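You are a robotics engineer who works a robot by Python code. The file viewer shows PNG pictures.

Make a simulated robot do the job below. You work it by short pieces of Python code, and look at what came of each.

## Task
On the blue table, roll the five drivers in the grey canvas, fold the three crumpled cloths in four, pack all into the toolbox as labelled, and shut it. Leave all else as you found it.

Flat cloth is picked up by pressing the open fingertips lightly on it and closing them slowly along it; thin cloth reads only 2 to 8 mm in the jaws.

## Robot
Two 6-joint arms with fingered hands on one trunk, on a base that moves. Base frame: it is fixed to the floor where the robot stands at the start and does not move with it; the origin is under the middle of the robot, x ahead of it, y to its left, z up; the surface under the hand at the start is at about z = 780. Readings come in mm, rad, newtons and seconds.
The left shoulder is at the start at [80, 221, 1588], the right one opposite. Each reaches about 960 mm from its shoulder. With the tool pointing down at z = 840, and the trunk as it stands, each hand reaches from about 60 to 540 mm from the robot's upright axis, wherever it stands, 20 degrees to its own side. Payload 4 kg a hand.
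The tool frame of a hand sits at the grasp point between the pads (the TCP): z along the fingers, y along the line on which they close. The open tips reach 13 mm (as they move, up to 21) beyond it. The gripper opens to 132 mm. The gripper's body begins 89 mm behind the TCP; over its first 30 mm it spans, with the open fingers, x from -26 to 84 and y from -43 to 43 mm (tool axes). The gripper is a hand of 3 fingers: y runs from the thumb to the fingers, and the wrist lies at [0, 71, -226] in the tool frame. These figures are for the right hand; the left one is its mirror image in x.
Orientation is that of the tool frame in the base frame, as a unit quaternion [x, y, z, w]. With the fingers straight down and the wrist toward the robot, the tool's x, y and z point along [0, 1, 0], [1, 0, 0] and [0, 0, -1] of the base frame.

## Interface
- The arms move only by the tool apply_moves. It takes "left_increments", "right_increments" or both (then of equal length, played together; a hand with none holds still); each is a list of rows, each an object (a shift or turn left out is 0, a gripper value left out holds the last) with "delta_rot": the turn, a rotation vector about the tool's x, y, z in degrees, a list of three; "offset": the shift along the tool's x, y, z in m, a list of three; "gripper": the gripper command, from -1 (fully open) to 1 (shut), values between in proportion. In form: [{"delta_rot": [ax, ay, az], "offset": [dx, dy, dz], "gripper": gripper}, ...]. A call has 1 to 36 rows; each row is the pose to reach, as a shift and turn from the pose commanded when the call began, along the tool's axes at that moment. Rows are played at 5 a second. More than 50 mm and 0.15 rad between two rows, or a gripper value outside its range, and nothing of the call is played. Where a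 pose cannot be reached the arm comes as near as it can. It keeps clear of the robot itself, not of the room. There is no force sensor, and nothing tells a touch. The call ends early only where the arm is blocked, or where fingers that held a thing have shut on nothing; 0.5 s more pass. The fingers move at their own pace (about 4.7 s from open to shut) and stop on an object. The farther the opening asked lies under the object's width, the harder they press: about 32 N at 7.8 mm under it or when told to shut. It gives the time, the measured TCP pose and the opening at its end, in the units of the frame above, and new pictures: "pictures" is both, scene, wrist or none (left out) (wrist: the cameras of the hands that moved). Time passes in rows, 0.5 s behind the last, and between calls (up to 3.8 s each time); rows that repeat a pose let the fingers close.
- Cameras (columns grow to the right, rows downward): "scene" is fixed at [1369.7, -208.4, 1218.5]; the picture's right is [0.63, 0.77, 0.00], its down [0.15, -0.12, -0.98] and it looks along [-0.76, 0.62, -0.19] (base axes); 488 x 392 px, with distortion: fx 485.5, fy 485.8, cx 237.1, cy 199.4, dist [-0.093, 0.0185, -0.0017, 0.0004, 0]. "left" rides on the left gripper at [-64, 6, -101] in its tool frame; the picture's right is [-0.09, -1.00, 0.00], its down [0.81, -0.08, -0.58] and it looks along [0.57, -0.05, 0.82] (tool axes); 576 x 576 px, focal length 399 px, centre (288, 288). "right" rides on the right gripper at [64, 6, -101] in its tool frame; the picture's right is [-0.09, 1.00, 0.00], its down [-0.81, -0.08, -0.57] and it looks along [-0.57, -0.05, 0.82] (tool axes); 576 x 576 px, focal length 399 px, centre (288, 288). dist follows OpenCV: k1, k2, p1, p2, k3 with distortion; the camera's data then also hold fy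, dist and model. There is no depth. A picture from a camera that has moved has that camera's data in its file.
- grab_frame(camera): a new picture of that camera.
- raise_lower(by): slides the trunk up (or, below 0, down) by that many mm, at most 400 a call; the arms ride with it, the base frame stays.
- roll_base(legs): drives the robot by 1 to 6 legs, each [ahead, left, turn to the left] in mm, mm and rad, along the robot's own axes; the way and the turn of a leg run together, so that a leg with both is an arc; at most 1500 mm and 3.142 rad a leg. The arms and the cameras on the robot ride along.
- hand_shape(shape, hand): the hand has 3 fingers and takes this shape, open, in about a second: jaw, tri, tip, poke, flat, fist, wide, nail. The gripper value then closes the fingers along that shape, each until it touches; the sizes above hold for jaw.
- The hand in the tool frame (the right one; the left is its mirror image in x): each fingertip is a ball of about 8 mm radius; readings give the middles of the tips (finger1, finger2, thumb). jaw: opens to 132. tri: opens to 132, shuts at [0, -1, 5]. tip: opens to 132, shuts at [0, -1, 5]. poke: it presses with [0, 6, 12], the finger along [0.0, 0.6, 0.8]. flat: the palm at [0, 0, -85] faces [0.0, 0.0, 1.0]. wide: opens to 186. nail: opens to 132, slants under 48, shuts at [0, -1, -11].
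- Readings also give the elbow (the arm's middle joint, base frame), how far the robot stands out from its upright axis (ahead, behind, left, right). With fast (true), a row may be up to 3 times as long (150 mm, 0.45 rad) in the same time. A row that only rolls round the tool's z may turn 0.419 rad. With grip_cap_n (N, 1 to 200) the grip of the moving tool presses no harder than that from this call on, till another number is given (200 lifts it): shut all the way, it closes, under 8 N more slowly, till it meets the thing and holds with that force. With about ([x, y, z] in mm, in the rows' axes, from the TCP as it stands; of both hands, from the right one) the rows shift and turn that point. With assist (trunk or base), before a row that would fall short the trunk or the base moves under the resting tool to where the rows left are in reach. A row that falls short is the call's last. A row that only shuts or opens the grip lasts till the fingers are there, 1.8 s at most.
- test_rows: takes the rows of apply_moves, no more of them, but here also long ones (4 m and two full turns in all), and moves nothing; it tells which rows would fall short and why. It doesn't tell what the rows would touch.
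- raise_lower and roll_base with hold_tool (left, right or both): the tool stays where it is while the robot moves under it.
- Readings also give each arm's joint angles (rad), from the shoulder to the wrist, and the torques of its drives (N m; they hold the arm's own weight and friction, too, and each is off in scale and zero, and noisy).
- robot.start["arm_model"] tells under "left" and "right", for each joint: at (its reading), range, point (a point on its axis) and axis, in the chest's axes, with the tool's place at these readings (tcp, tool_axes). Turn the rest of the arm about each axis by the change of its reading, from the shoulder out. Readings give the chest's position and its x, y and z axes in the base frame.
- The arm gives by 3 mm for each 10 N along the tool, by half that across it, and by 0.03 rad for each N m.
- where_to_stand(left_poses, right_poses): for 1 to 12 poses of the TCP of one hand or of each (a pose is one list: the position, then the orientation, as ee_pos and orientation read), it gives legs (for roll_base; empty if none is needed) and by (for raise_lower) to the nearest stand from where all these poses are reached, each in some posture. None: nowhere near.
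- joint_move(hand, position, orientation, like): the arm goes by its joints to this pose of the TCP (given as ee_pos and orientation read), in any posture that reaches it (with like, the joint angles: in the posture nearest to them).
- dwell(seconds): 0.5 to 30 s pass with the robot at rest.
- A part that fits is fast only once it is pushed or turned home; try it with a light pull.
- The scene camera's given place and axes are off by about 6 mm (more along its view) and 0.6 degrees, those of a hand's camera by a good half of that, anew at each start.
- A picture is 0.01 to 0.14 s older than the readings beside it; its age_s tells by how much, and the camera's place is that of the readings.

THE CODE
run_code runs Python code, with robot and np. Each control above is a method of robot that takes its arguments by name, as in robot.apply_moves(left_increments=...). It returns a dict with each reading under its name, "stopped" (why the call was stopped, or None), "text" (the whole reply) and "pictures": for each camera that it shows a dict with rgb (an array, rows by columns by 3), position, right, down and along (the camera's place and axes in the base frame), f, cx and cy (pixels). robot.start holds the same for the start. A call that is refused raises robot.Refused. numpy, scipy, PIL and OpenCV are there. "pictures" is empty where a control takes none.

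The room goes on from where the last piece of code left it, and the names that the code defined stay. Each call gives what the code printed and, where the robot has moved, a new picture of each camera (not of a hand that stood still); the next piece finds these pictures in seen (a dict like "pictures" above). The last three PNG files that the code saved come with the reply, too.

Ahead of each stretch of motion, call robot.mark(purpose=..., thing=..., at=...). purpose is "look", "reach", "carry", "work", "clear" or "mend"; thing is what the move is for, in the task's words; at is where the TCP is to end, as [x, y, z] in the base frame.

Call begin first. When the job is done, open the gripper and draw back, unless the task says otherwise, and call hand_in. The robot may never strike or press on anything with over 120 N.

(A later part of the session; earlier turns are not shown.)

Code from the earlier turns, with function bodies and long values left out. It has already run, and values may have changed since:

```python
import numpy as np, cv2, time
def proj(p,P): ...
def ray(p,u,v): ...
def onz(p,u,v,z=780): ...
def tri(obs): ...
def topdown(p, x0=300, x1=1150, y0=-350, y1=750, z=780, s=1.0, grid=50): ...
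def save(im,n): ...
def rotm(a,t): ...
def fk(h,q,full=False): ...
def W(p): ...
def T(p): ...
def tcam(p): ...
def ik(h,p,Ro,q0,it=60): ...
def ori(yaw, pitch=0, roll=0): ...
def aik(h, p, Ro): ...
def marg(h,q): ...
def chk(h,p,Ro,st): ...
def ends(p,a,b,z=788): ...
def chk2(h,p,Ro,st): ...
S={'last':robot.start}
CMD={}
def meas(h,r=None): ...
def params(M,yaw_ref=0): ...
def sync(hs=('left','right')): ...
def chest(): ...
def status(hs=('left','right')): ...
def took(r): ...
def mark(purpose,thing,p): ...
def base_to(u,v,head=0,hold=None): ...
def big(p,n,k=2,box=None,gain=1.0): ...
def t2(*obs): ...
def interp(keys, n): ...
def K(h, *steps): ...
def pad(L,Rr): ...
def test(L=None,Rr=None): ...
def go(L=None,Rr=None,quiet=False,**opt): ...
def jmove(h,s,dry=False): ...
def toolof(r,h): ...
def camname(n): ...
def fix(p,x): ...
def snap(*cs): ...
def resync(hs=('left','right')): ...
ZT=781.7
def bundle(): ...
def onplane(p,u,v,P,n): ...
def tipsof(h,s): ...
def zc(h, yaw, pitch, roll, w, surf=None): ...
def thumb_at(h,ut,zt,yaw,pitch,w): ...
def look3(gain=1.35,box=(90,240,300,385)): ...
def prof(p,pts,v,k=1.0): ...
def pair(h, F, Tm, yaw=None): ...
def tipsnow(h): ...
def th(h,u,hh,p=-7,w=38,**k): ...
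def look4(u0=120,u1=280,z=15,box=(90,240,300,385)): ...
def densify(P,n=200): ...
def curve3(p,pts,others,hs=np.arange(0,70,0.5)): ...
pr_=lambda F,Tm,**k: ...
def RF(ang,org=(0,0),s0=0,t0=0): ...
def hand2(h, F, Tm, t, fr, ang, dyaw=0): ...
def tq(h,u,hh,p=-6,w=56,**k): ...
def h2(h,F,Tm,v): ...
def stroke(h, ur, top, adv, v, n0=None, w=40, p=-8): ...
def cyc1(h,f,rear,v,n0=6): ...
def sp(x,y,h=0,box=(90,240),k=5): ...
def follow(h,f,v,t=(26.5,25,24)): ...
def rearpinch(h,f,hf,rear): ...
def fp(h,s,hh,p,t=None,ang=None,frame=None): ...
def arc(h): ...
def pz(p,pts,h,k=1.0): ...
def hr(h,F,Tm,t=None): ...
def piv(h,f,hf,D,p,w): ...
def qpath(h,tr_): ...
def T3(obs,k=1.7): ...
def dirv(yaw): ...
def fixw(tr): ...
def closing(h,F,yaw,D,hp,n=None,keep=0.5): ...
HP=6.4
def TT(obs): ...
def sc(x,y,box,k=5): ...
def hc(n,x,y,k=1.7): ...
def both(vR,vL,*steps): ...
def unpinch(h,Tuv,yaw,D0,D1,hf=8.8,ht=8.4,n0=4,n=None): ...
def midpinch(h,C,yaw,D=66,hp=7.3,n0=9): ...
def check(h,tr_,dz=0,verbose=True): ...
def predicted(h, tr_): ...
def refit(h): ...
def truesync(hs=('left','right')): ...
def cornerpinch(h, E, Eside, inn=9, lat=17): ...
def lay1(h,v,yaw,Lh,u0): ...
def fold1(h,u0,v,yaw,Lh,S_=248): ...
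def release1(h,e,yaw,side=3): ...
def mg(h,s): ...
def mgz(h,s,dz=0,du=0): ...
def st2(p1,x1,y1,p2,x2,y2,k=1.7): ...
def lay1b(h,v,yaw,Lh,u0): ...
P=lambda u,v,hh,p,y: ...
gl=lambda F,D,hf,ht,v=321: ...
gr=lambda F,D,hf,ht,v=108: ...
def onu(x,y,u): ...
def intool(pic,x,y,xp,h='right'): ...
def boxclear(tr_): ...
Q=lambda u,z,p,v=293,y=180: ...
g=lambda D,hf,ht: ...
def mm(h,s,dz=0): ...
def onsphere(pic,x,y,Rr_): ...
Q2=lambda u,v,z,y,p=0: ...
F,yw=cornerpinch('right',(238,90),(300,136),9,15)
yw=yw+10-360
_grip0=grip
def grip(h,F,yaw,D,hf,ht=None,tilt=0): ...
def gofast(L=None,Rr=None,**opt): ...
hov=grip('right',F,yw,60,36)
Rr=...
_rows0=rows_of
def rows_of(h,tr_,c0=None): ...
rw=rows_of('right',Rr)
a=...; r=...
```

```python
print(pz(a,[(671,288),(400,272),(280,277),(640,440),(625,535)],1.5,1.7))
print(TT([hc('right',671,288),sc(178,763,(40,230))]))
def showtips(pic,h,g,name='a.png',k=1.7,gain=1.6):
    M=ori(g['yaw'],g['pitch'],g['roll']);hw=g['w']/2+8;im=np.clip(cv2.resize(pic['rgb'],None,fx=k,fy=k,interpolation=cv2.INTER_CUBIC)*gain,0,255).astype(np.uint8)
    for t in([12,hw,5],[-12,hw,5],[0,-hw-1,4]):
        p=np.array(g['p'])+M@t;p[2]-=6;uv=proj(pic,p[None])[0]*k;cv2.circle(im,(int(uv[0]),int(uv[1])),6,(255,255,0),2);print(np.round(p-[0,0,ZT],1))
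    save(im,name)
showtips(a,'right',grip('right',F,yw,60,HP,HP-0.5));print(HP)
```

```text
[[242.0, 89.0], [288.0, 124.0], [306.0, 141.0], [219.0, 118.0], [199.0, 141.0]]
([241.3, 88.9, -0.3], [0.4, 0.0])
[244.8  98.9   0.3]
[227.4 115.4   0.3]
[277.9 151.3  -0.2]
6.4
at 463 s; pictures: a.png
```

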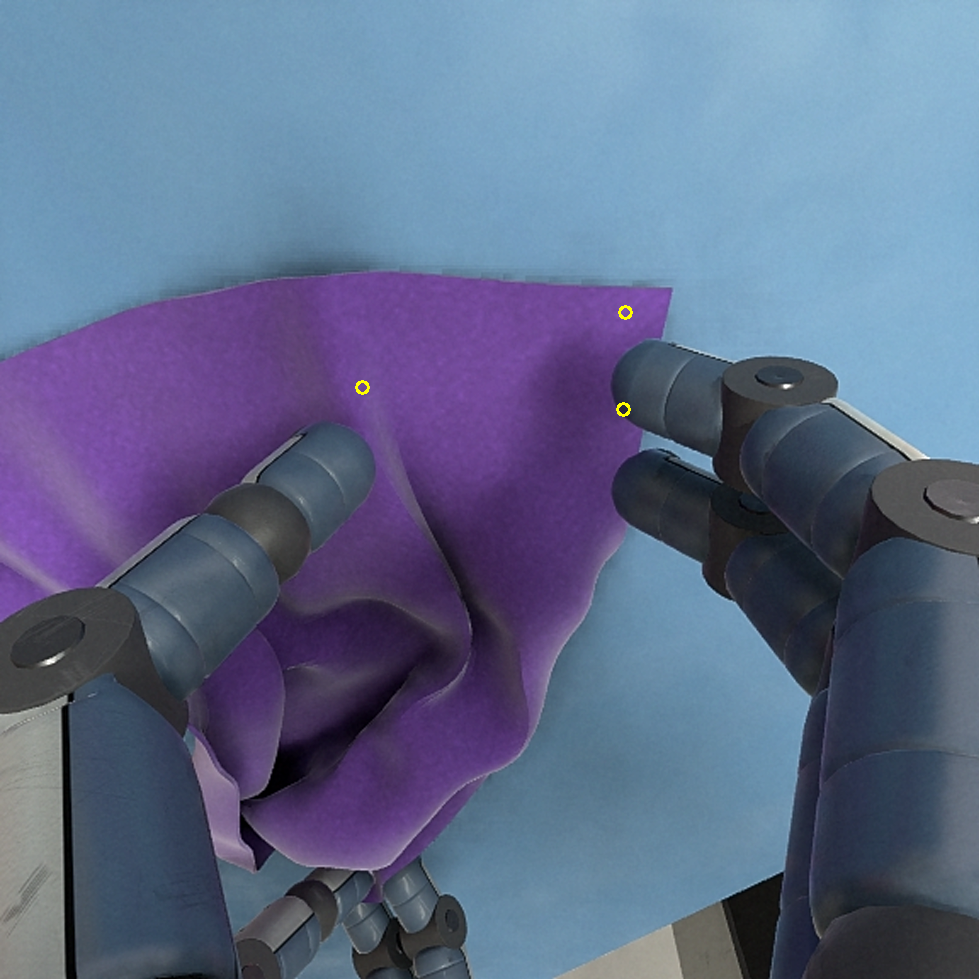

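```python
F=np.array([239.,108.8]);D=63
Rr=fixw(K('right',(3,grip('right',F,yw,D,HP,HP-0.5)),(1,{}),*closing('right',F,yw,D,HP)))
print(np.round(Rr,1))
mark('mend','purple cloth',Rr[-1][:3])
r=go(None,Rr,grip_cap_n=25)
a,b,c=look3(box=(40,230,300,392))
```

```text
[[ 257.9  129.8  812.2 -133.4   -0.8   -0.8   44.8]
 [ 259.6  130.9  798.9 -133.4   -0.9   -0.9   45.8]
 [ 260.5  131.5  792.3 -133.4   -0.9   -1.    46.8]
 [ 260.5  131.5  792.3 -133.4   -0.9   -1.    46.8]
 [ 260.5  131.5  792.3 -133.4   -1.    -1.    42.1]
 [ 260.5  131.5  792.3 -133.4   -1.1   -1.2   37.4]
 [ 260.5  131.5  792.3 -133.4   -1.2   -1.3   32.7]
 [ 260.5  131.5  792.3 -133.4   -1.4   -1.5   27.9]
 [ 260.5  131.5  792.3 -133.4   -1.6   -1.6   23.2]
 [ 260.5  131.5  792.4 -133.4   -1.7   -1.8   18.5]
 [ 260.5  131.5  792.4 -133.4   -1.7   -1.8   13.8]
 [ 260.5  131.5  792.4 -133.4   -1.7   -1.8    9.2]
 [ 260.5  131.5  792.4 -133.4   -1.7   -1.8    4.6]
 [ 260.5  131.5  792.4 -133.4   -1.7   -1.8    0. ]
 [ 260.5  131.5  792.4 -133.4   -1.7   -1.8    0. ]]
right: 15 rows, step 13 mm 0.004 rad, margin 0.95, dq 0.06, elbow v 126, bad []
right: at [260.8 131.9 793.3] ang [-133.4   -1.9   -1.8] err [0.3 0.3 0.9] [ 0.  -0.2  0.1] w 8.7 (cmd 0) tips [[11.6, 7.6, 2.3], [-12.0, 7.0, 3.4], [-0.6, -5.3, -0.2]]
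    q [0.12, -0.063, 0.0, 1.414, 0.613, -1.018, 1.969] tq [-0.09, 5.58, -0.52, 5.87, 0.36, -0.12, 0.03]
t 466.1 chest [-197.4  348.5 1510.7] stopped None
at 466 s; pictures: scene, right, a.png, b.png, c.png
```

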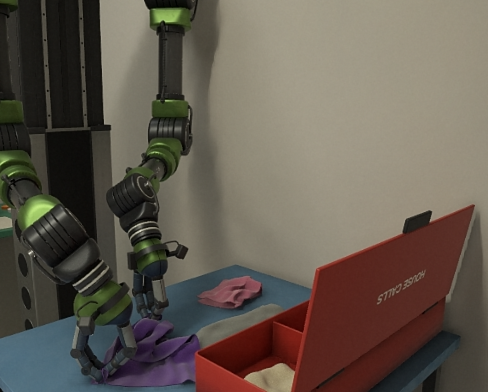

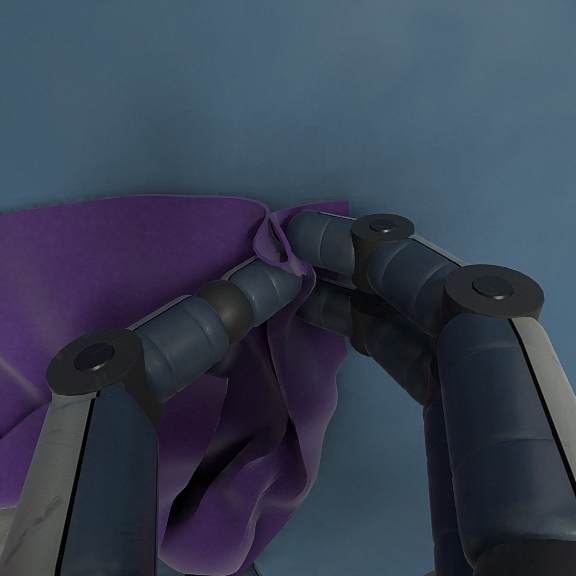

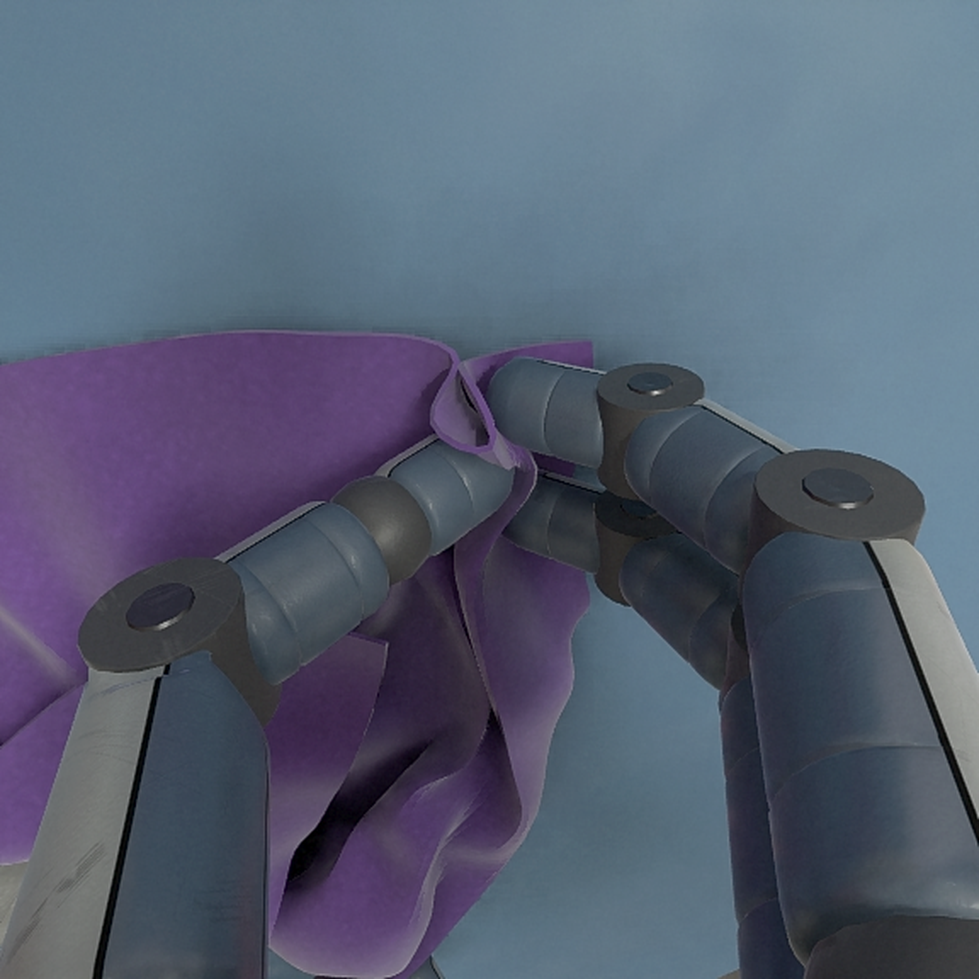

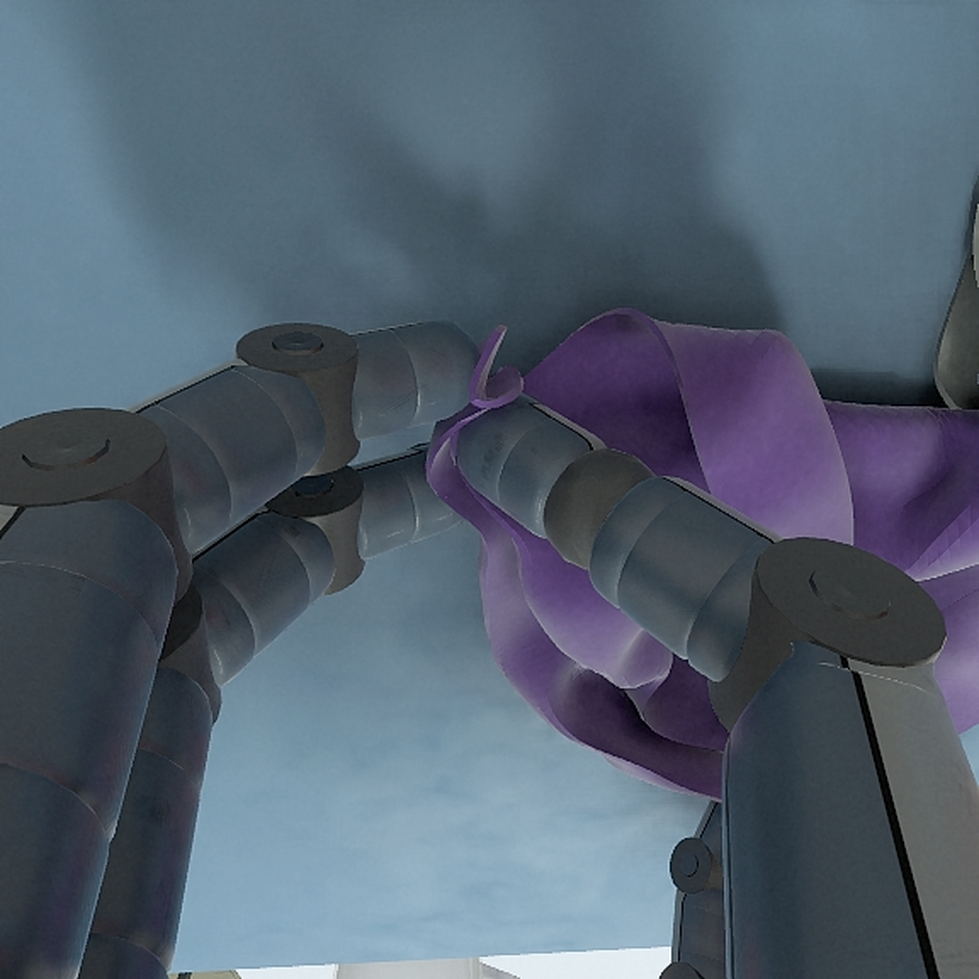

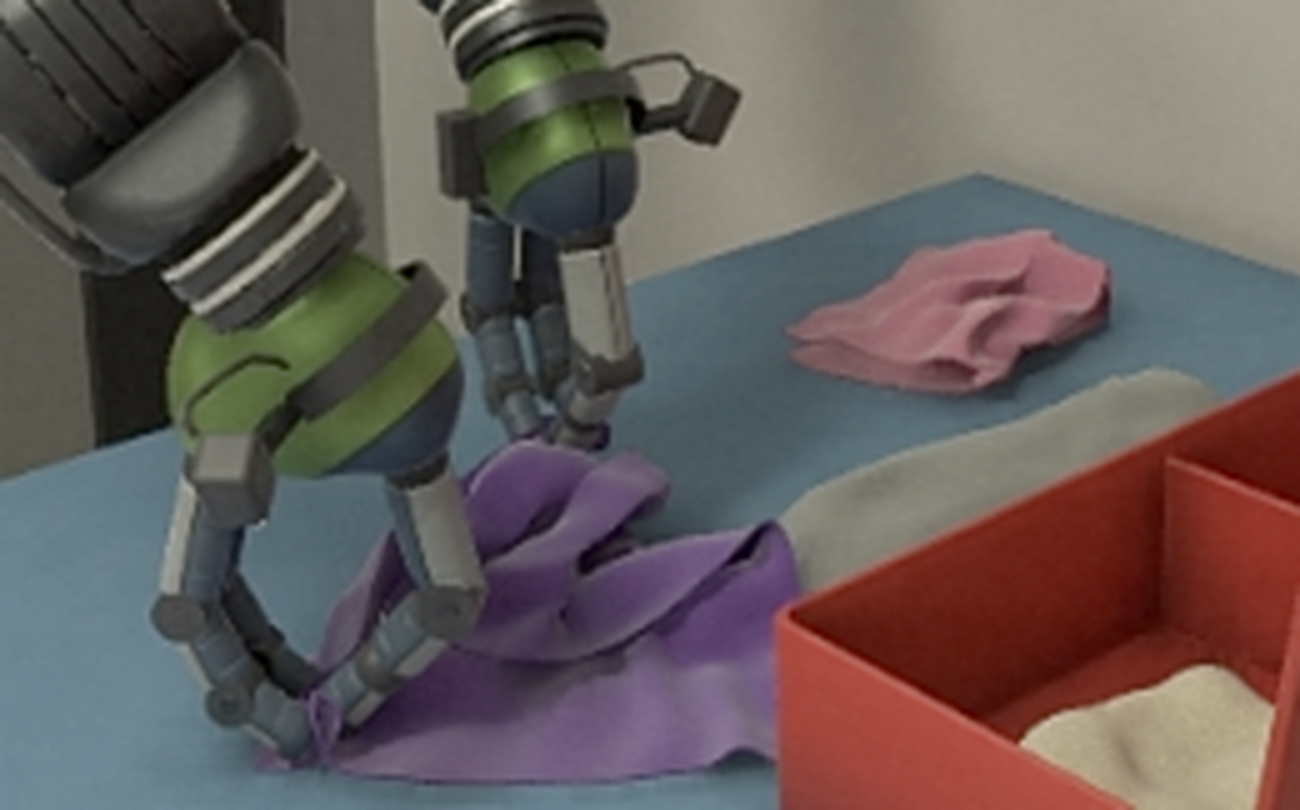

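```python
Rr=K('right',(2,dict(dz=30,du=-6,yaw=-136)),(4,dict(p=[185,130,930],yaw=-156,pitch=0,roll=0)),(4,dict(p=[125,128,1012],yaw=-166)),(2,{}))
L=K('left',(2,dict(dz=24,du=-4,dv=4)),(4,dict(p=[150,314,930],yaw=-184)),(4,dict(p=[125,331,1012],yaw=-180)),(2,{}))
print(np.round(np.linalg.norm(L[:,:3]-Rr[:,:3],axis=1)))
mark('mend','purple cloth',Rr[-1][:3])
r=go(L,Rr)
a,b,c=look3(box=(20,150,280,392))
```

```text
[180. 181. 182. 182. 184. 187. 191. 197. 201. 203. 203. 203.]
left: 12 rows, step 29 mm 0.035 rad, margin 0.40, dq 0.09, elbow v 594, bad []
right: 12 rows, step 37 mm 0.107 rad, margin 0.15, dq 0.15, elbow v 141, bad []
left: at [ 121.6  328.8 1009.7] ang [-179.9    1.1    0. ] err [-3.4 -2.2 -2.3] [0.1 1.1 0. ] w 7.1 (cmd 0) tips [[-12.6, 7.6, 2.5], [12.0, 5.4, 3.2], [-0.3, -6.6, 1.3]]
    q [-0.97, -0.201, 0.0, 2.173, -0.574, -1.52, -2.278] tq [-2.06, 7.16, 0.58, 9.11, -0.94, -0.4, -0.31]
right: at [ 123.4  129.4 1013. ] ang [-166.1    0.    -0.2] err [-1.6  1.4  1. ] [-0.1  0.  -0.2] w 8.2 (cmd 0) tips [[11.8, 6.8, 3.1], [-11.8, 6.0, 3.0], [-0.6, -5.3, -0.2]]
    q [0.086, -0.55, 0.0, 2.429, 0.218, -1.215, 2.808] tq [0.55, -0.85, -1.01, 6.59, -0.38, 0.3, -0.3]
t 468.6 chest [-198.5  348.7 1510.6] stopped None
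at 470 s; pictures: scene, right, left, a.png, b.png, c.png
```

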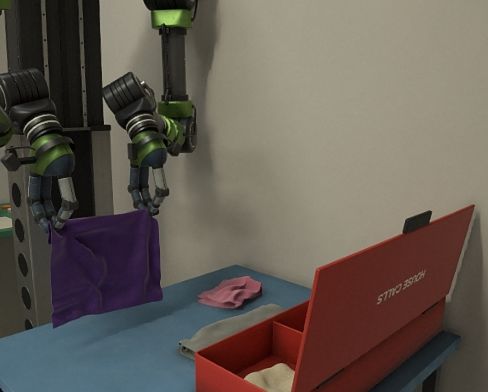

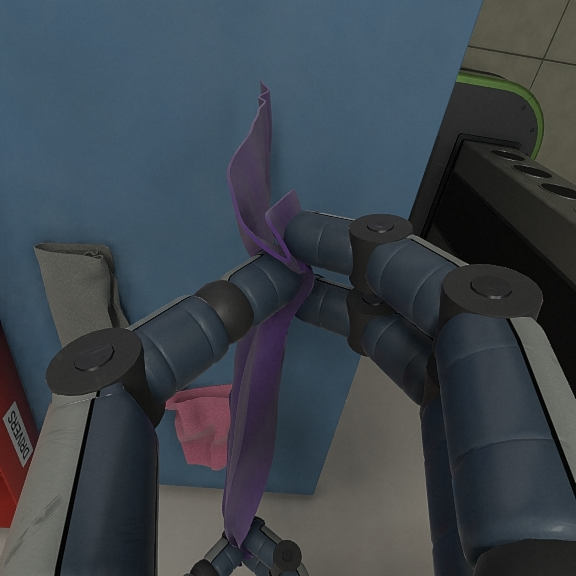

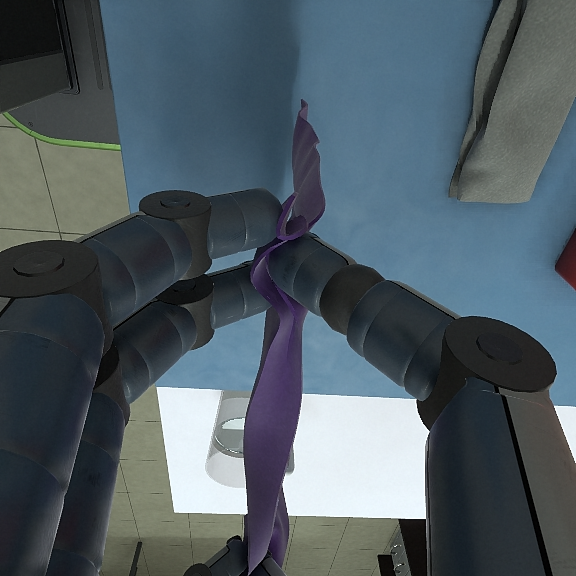

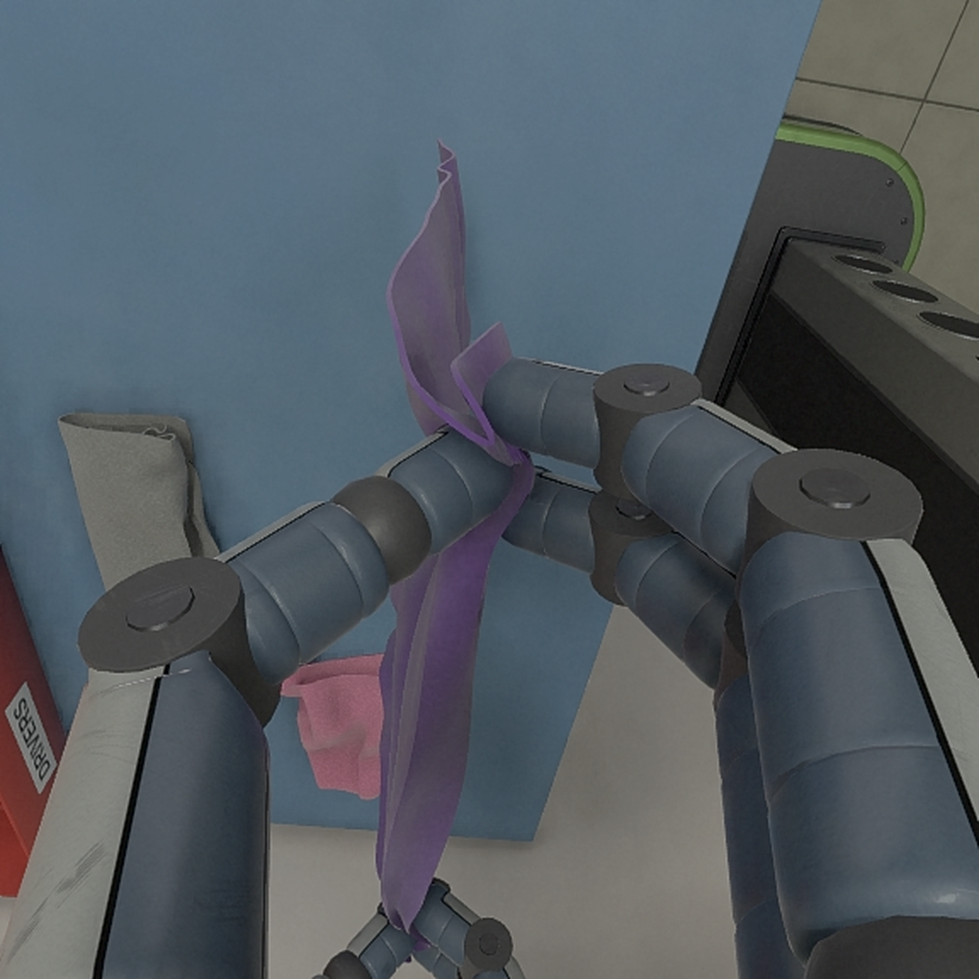

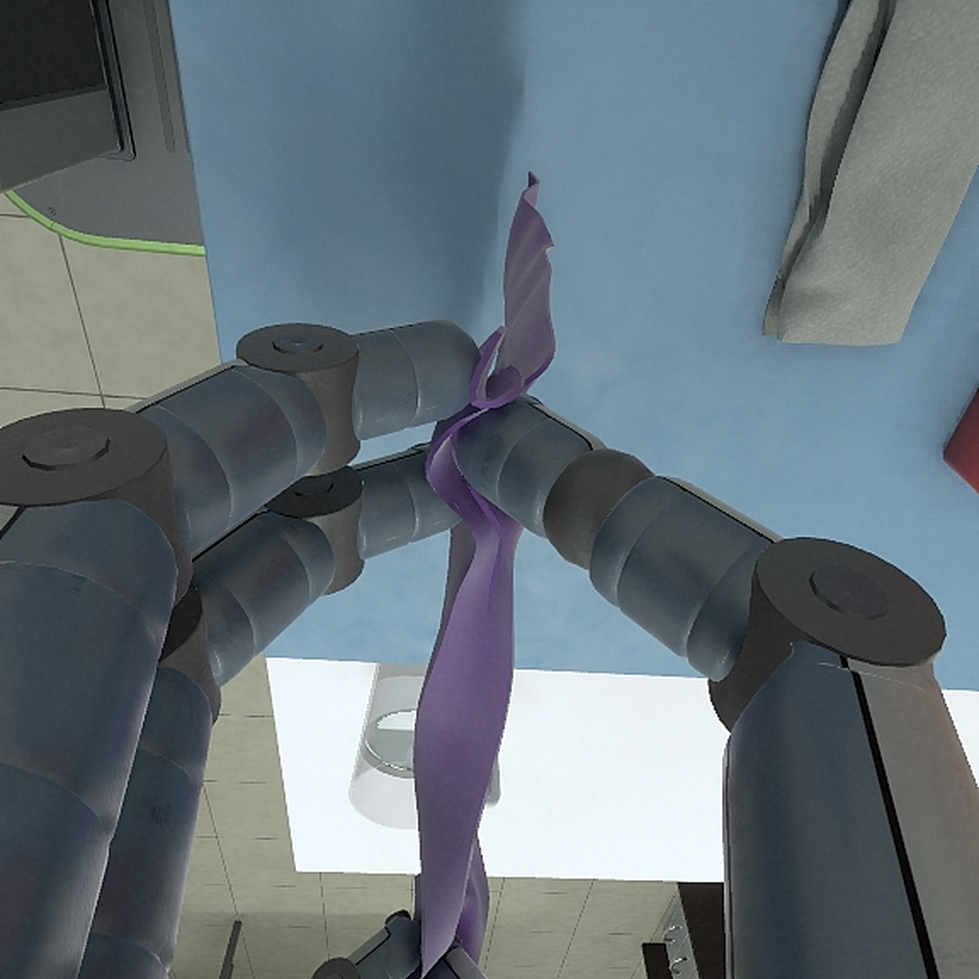

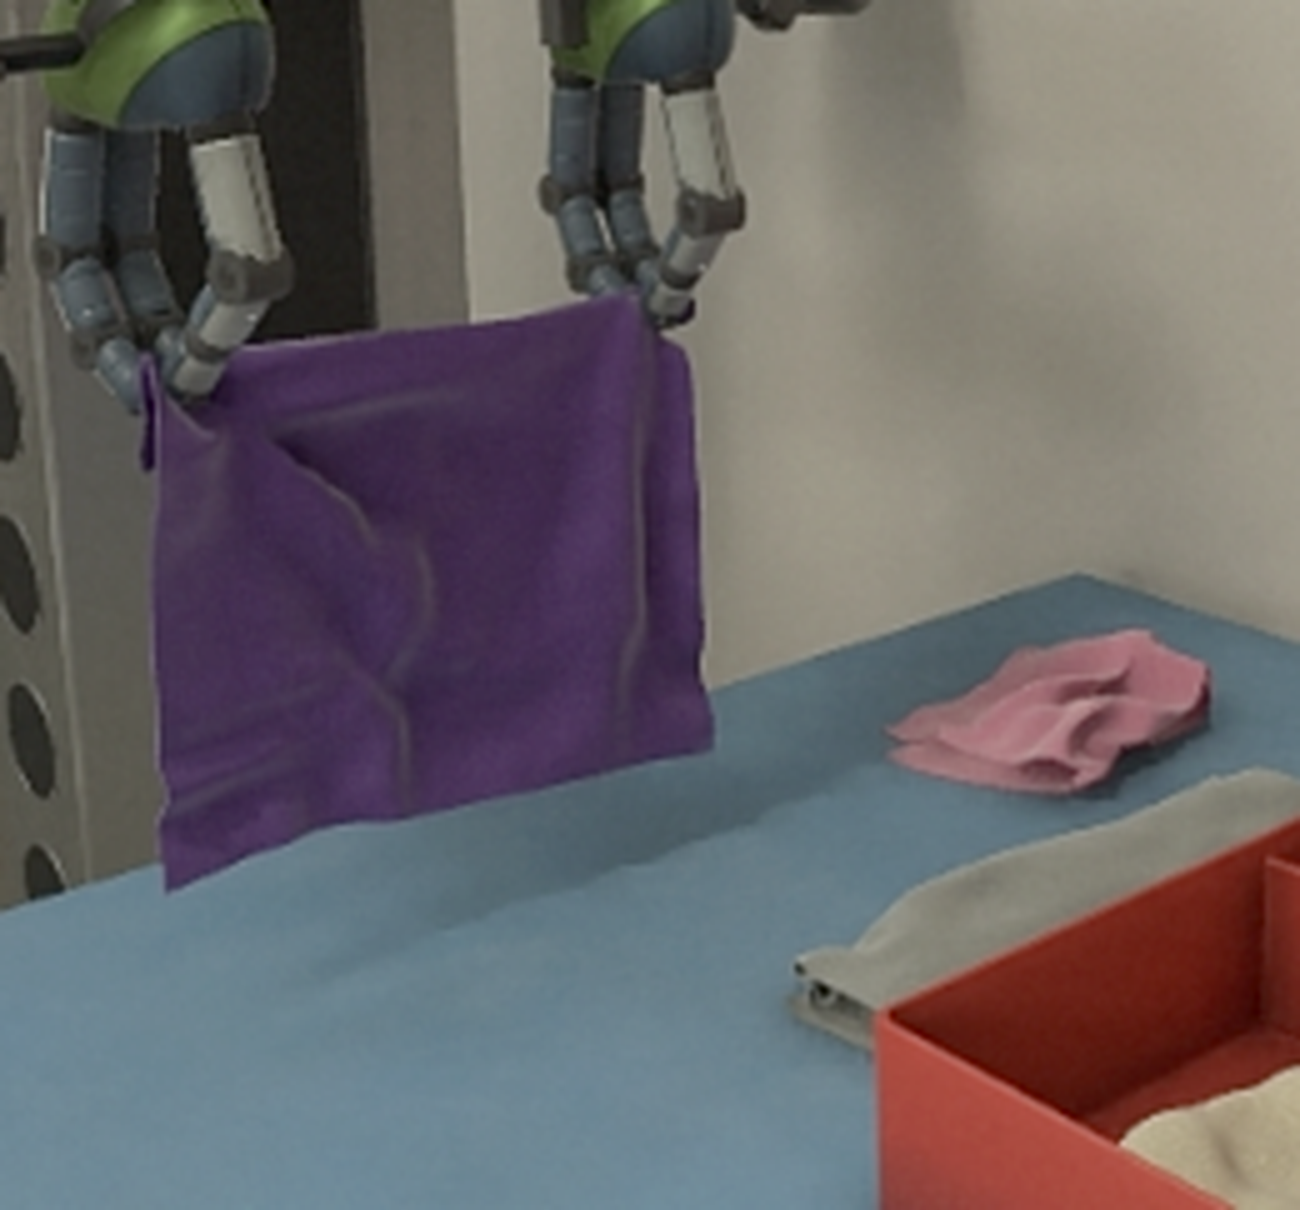

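```python
bx=(20,150)
print('R bottom',TT([hc('right',440,140),sc(167,892,bx)]))
print('L bottom',TT([hc('left',531,172),sc(714,750,bx)]))
print('R top corner',TT([hc('right',499,322),sc(148,470,bx)]))
print(tipsnow('right'),tipsnow('left'))
import types
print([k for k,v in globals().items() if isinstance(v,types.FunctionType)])
```

```text
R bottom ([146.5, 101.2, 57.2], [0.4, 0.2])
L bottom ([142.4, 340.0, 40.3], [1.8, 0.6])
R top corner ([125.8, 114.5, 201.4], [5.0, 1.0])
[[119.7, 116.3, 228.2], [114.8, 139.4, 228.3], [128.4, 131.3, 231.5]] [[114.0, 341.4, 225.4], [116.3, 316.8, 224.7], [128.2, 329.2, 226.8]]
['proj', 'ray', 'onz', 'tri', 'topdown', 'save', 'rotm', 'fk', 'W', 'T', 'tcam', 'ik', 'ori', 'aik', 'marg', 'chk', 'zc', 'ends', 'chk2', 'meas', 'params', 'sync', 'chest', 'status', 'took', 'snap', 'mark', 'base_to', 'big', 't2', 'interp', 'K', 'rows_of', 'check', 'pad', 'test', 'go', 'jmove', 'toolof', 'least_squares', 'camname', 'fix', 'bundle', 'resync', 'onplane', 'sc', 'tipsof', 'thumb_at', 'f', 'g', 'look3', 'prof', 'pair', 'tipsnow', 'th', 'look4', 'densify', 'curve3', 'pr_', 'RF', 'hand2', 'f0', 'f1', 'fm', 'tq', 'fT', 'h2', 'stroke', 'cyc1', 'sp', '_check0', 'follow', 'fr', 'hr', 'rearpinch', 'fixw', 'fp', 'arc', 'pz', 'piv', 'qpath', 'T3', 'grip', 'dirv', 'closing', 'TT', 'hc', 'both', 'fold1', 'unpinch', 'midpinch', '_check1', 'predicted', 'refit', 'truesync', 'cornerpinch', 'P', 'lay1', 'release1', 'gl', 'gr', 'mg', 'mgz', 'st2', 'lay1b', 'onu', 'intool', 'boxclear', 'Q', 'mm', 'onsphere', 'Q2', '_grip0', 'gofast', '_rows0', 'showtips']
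at 470 s; pictures: none, as the robot has not moved
```

```python
def lay1c(h,v,yaw,Lh,u0):
    d=Lh-180
    return K(h,*[(n,dict(p=[u,v,ZT+3+hh],pitch=p,yaw=yaw,roll=0)) for n,u,hh,p in((3,u0+12,200+d,0),(2,u0+24,184+d,0),(2,u0+44,158+d,3),(6,u0+146+d*0.4,60+d*0.6,5))])
Rr=lay1c('right',128,-166,172,70);L=lay1c('left',332,-180,185,70)
test(L,Rr);print(np.round(Rr[:,:5]))
```

```text
left: 13 rows, step 30 mm 0.029 rad, margin 0.39, dq 0.09, elbow v 623, bad []
ELBOW too near the wall 623
right: 13 rows, step 28 mm 0.029 rad, margin 0.15, dq 0.09, elbow v 151, bad []
every row is in reach
left fingertips at the last pose, as now bent (base frame): [[612.0, 271.0, 843.0], [615.0, 248.0, 843.0], [627.0, 261.0, 846.0]]
right fingertips at the last pose, as now bent (base frame): [[635.0, 44.0, 837.0], [628.0, 67.0, 836.0], [642.0, 60.0, 840.0]]
[[ 111.  128. 1002. -166.    0.]
 [  92.  128.  989. -166.    0.]
 [  82.  128.  977. -166.    0.]
 [  86.  128.  969. -166.    0.]
 [  94.  128.  961. -166.    0.]
 [ 103.  128.  949. -166.    1.]
 [ 114.  128.  935. -166.    3.]
 [ 129.  128.  919. -166.    4.]
 [ 148.  128.  900. -166.    4.]
 [ 169.  128.  880. -166.    4.]
 [ 188.  128.  862. -166.    5.]
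 [ 204.  128.  848. -166.    5.]
 [ 213.  128.  840. -166.    5.]]
at 470 s; pictures: scene
```

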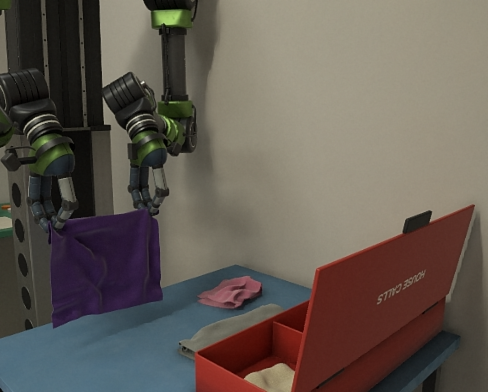

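```python
def lay1c(h,v,yaw,Lh,u0):
    d=Lh-180
    return K(h,*[(n,dict(p=[u,v,ZT+3+hh],pitch=p,yaw=yaw,roll=0)) for n,u,hh,p in((3,u0+12,200+d,-6),(2,u0+24,184+d,-4),(2,u0+44,158+d,1),(6,u0+146+d*0.4,60+d*0.6,5))])
Rr=lay1c('right',128,-166,172,72);L=lay1c('left',332,-180,185,72)
mark('work','purple cloth',Rr[-1][:3])
r=go(L,Rr)
a,b,c=look3(box=(20,230,280,392))
```

```text
left: 13 rows, step 30 mm 0.047 rad, margin 0.40, dq 0.09, elbow v 613, bad []
right: 13 rows, step 28 mm 0.047 rad, margin 0.16, dq 0.09, elbow v 145, bad []
left: at [220.2 329.5 848. ] ang [-180.2    5.8    0.2] err [ 0.2 -2.5  0.3] [-0.2  0.8  0.2] w 7.1 (cmd 0) tips [[-12.6, 7.6, 2.5], [12.0, 5.4, 3.2], [-0.3, -6.6, 1.3]]
    q [-0.777, -0.084, 0.0, 1.567, -0.66, -0.963, -2.129] tq [-1.63, 8.13, 0.7, 8.83, -1.27, -0.45, -0.31]
right: at [214.7 129.1 841.5] ang [-166.3    4.9   -0. ] err [-0.1  1.1  1.6] [-0.3 -0.1 -0. ] w 8.0 (cmd 0) tips [[11.8, 6.8, 3.1], [-11.8, 6.0, 3.0], [-0.6, -5.3, -0.2]]
    q [0.063, -0.339, 0.0, 1.775, 0.305, -0.698, 2.674] tq [2.13, 1.43, -0.56, 6.61, -0.41, 0.46, -0.53]
t 472.9 chest [-197.2  348.3 1510.7] stopped None
at 473 s; pictures: scene, right, left, a.png, b.png, c.png
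```

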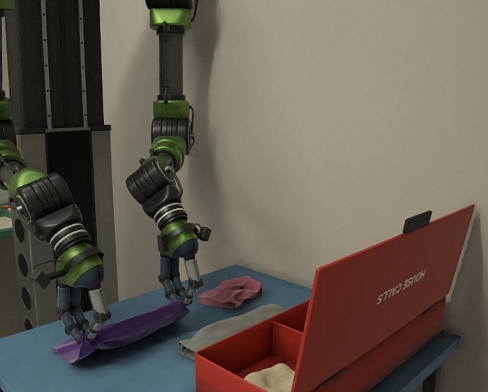

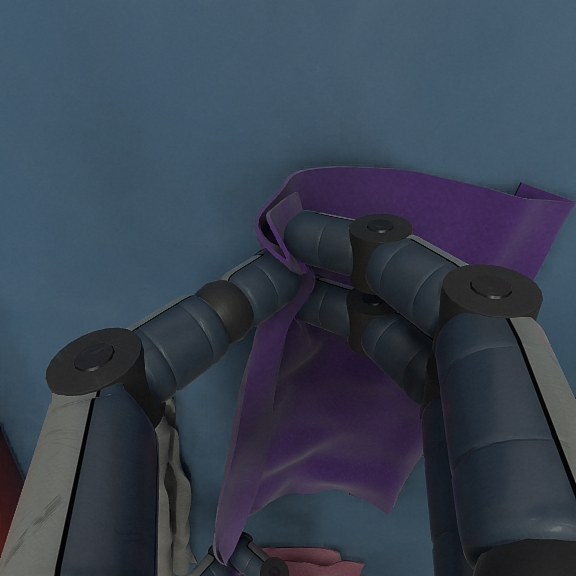

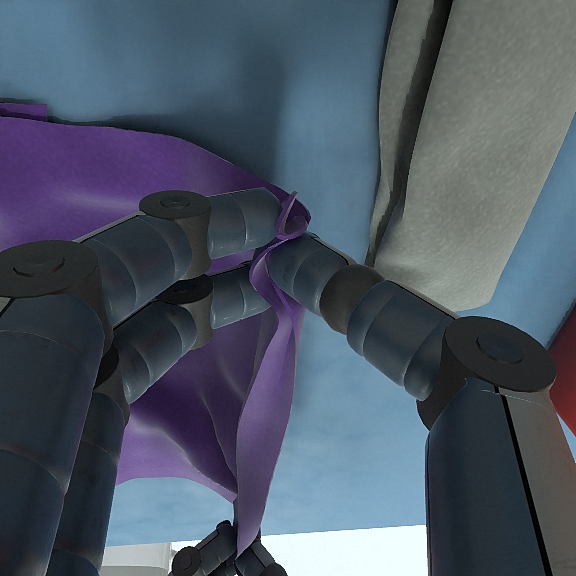

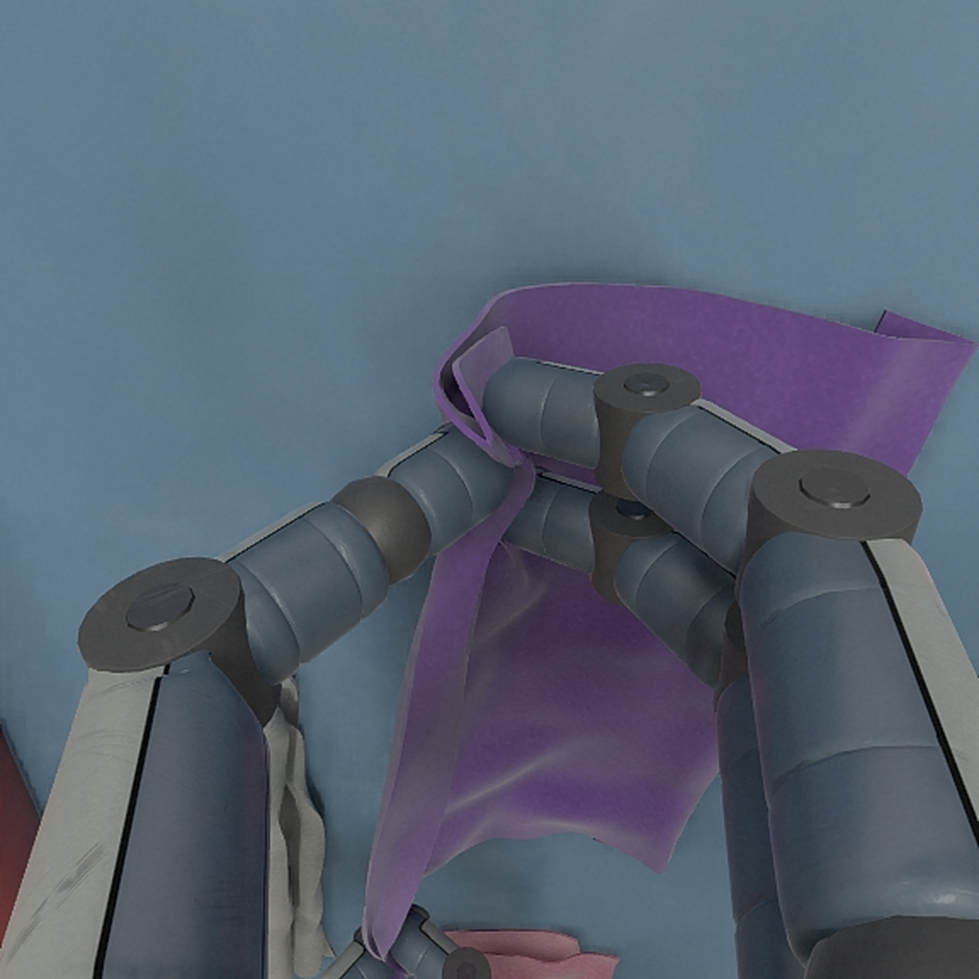

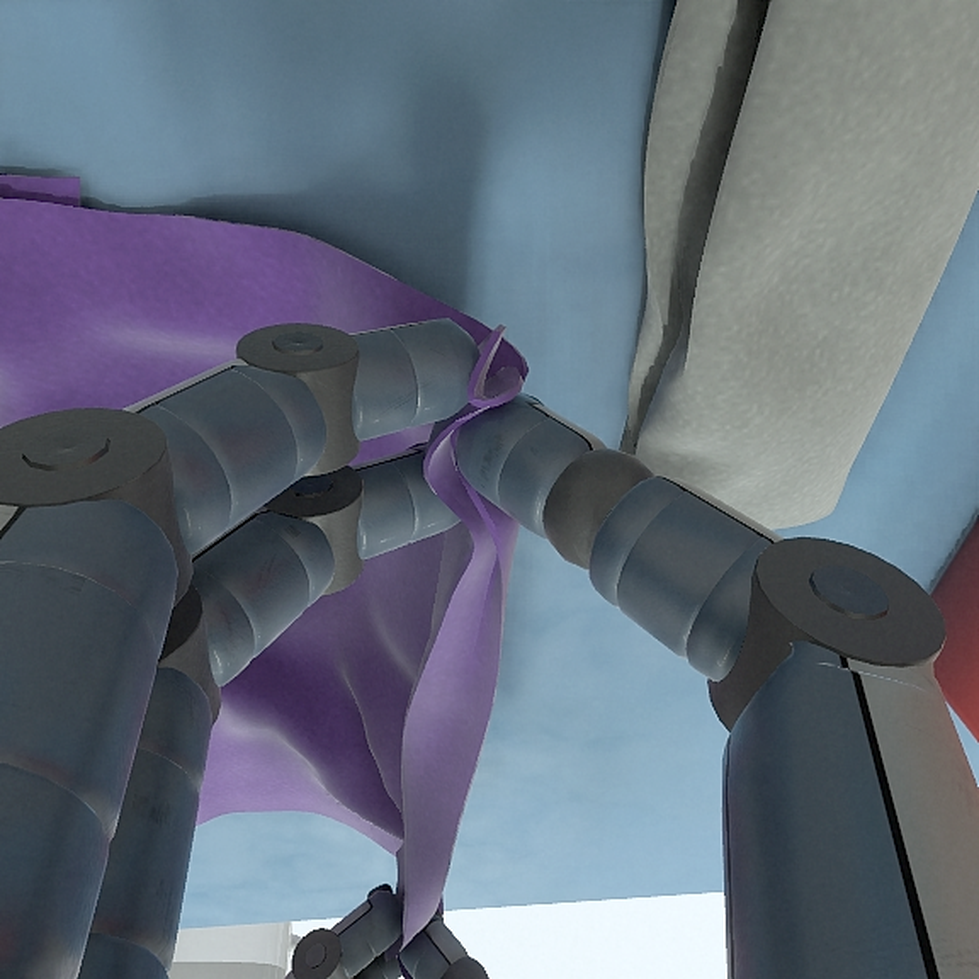

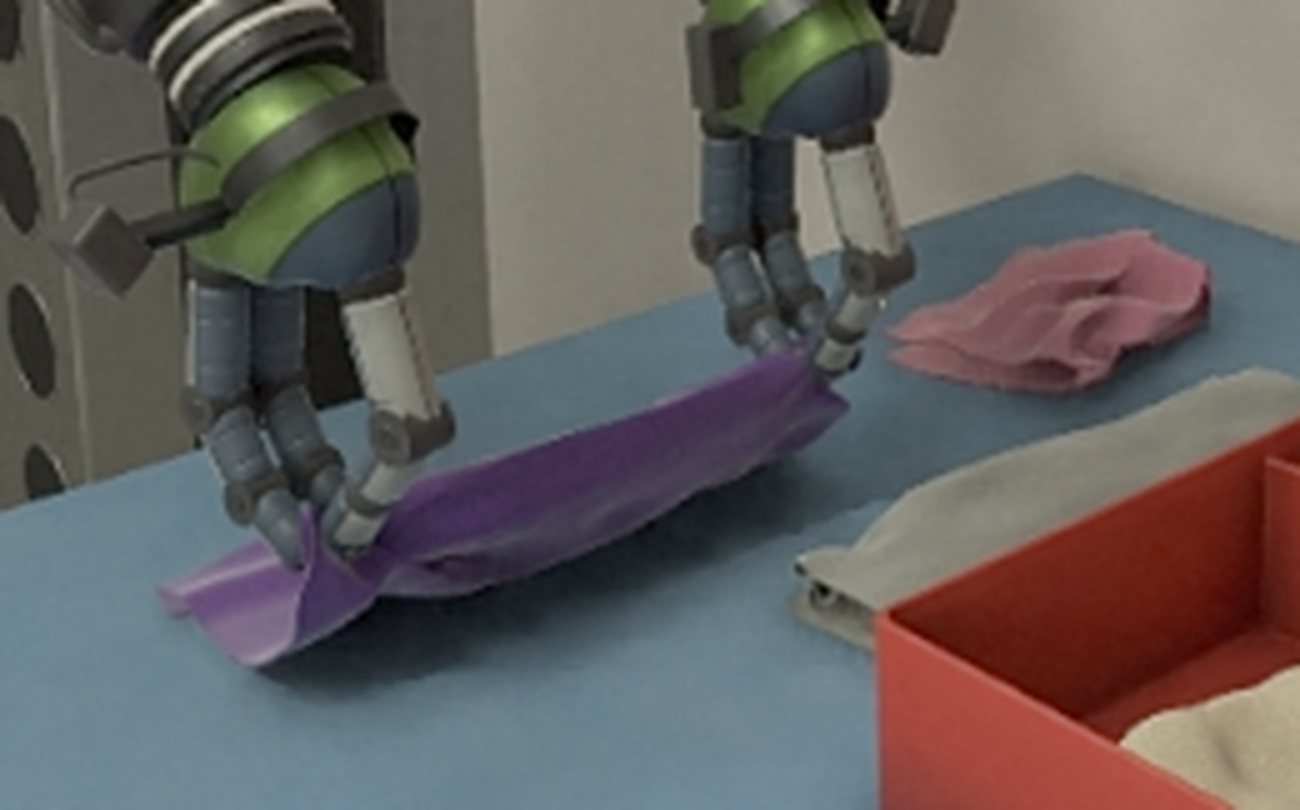

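```python
bx=(20,230)
print('R hem end',pz(a,[(884,311)],1,1.7),TT([hc('right',884,311),sc(180,616,bx)]))
print('R fold',pz(a,[(976,343)],10,1.7),TT([hc('right',976,343),sc(157,590,bx)]))
print('R bulge',TT([hc('right',560,284),sc(252,666,bx)]))
print('L hem end',pz(b,[(80,178)],1,1.7),'L fold from right cam',pz(a,[(662,872)],8,1.7))
big(c,'c.png',12,(42,325,135,375),gain=1.7)
big(a,'a.png',5,(420,140,576,296),gain=1.8)
```

```text
R hem end [[130.0, 105.0]] ([130.2, 106.5, 0.9], [3.9, 0.8])
R fold [[112.0, 106.0]] ([105.3, 109.8, 0.5], [2.3, 0.4])
R bulge ([206.2, 103.2, 16.3], [11.0, 2.5])
L hem end [[140.0, 354.0]] L fold from right cam [[111.0, 354.0]]
at 473 s; pictures: c.png, a.png
```

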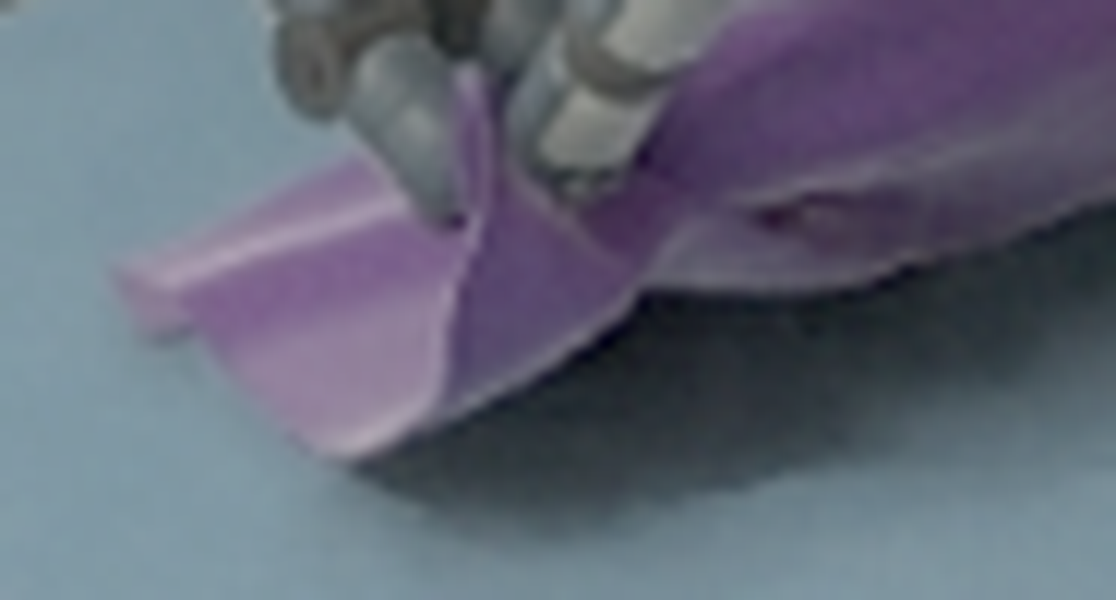

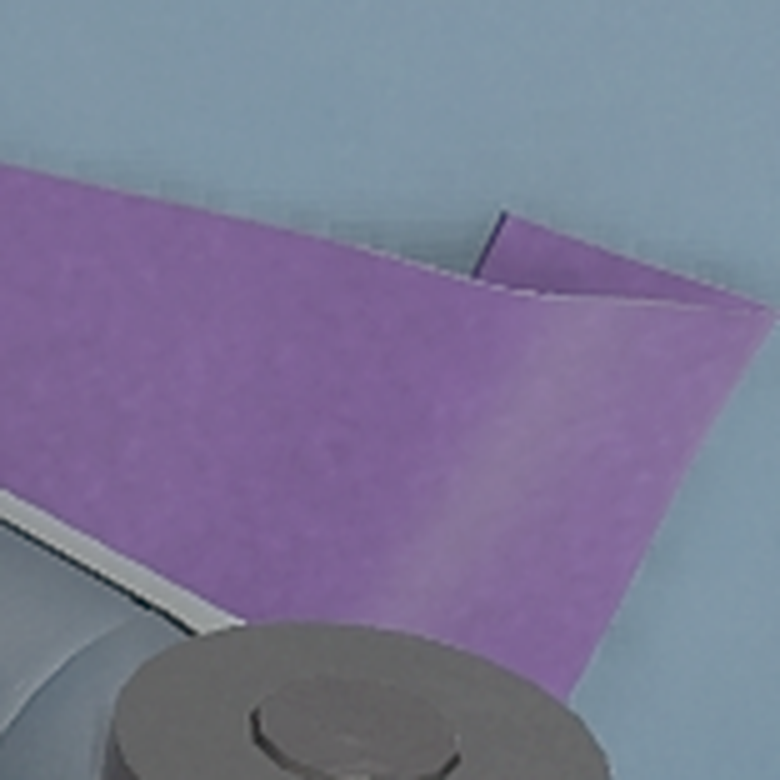

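```python
def relay(h,v,yaw,Lh):
    d=Lh-180
    return K(h,*[(n,dict(p=[u,v,ZT+3+hh],pitch=p,yaw=yaw,roll=0)) for n,u,hh,p in((5,118,172+d,-3),(3,46,194+d,-17),(2,58,177+d,-15),(3,120,167+d,-3),(6,216+d*0.4,62+d*0.6,5))])
Rr=relay('right',128,-166,171);L=relay('left',332,-180,184)
test(L,Rr);print(np.round(Rr[:,:5]))
```

```text
left: 19 rows, step 36 mm 0.108 rad, margin 0.33, dq 0.12, elbow v 606, bad []
right: 19 rows, step 34 mm 0.108 rad, margin 0.17, dq 0.13, elbow v 143, bad []
every row is in reach
left fingertips at the last pose, as now bent (base frame): [[611.0, 271.0, 844.0], [615.0, 248.0, 844.0], [626.0, 261.0, 848.0]]
right fingertips at the last pose, as now bent (base frame): [[634.0, 44.0, 838.0], [627.0, 67.0, 838.0], [641.0, 59.0, 842.0]]
[[ 202.  128.  856. -166.    4.]
 [ 184.  128.  881. -166.    3.]
 [ 163.  128.  907. -166.    1.]
 [ 140.  128.  931. -166.   -1.]
 [ 118.  128.  948. -166.   -3.]
 [  90.  128.  958. -166.   -8.]
 [  60.  128.  966. -166.  -14.]
 [  46.  128.  970. -166.  -17.]
 [  50.  128.  962. -166.  -16.]
 [  58.  128.  953. -166.  -15.]
 [  74.  128.  949. -166.  -12.]
 [  98.  128.  946. -166.   -7.]
 [ 120.  128.  943. -166.   -3.]
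 [ 139.  128.  932. -166.   -1.]
 [ 158.  128.  914. -166.    1.]
 [ 176.  128.  892. -166.    2.]
 [ 192.  128.  870. -166.    4.]
 [ 205.  128.  852. -166.    4.]
 [ 212.  128.  841. -166.    5.]]
at 473 s; pictures: scene
```

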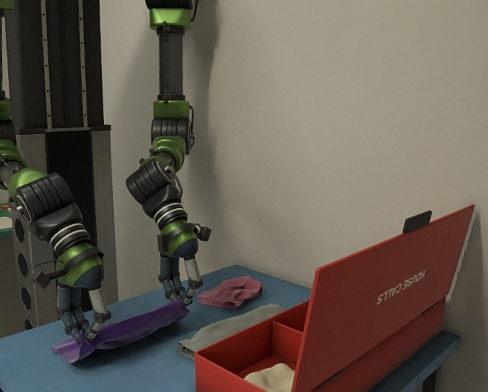

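```python
mark('mend','purple cloth',Rr[7][:3])
r=go(L[:8],Rr[:8])
a,b,c=look3(box=(0,170,260,392))
```

```text
left: 8 rows, step 36 mm 0.108 rad, margin 0.33, dq 0.12, elbow v 605, bad []
right: 8 rows, step 34 mm 0.108 rad, margin 0.17, dq 0.13, elbow v 143, bad []
left: at [ 42.8 330.  979.6] ang [-179.9  -15.8    0. ] err [-3.2 -2.  -3.1] [0.1 1.2 0. ] w 7.0 (cmd 0) tips [[-12.6, 7.6, 2.5], [12.0, 5.4, 3.2], [-0.3, -6.3, 1.1]]
    q [-0.998, -0.232, 0.0, 2.145, -0.354, -1.669, -2.222] tq [-2.16, 5.64, 0.22, 8.74, -0.67, -0.72, -0.38]
right: at [ 45.1 129.6 971.1] ang [-166.4  -16.9    0.1] err [-0.9  1.6  1.4] [-0.4  0.1  0.1] w 8.0 (cmd 0) tips [[11.8, 6.8, 3.1], [-11.8, 6.0, 3.0], [-0.6, -5.3, -0.2]]
    q [0.096, -0.595, 0.0, 2.36, 0.192, -1.389, 2.834] tq [1.23, -1.36, -0.74, 7.44, -0.46, -0.01, -0.65]
t 475.1 chest [-198.8  348.8 1510.7] stopped None
at 477 s; pictures: scene, right, left, a.png, b.png, c.png
```

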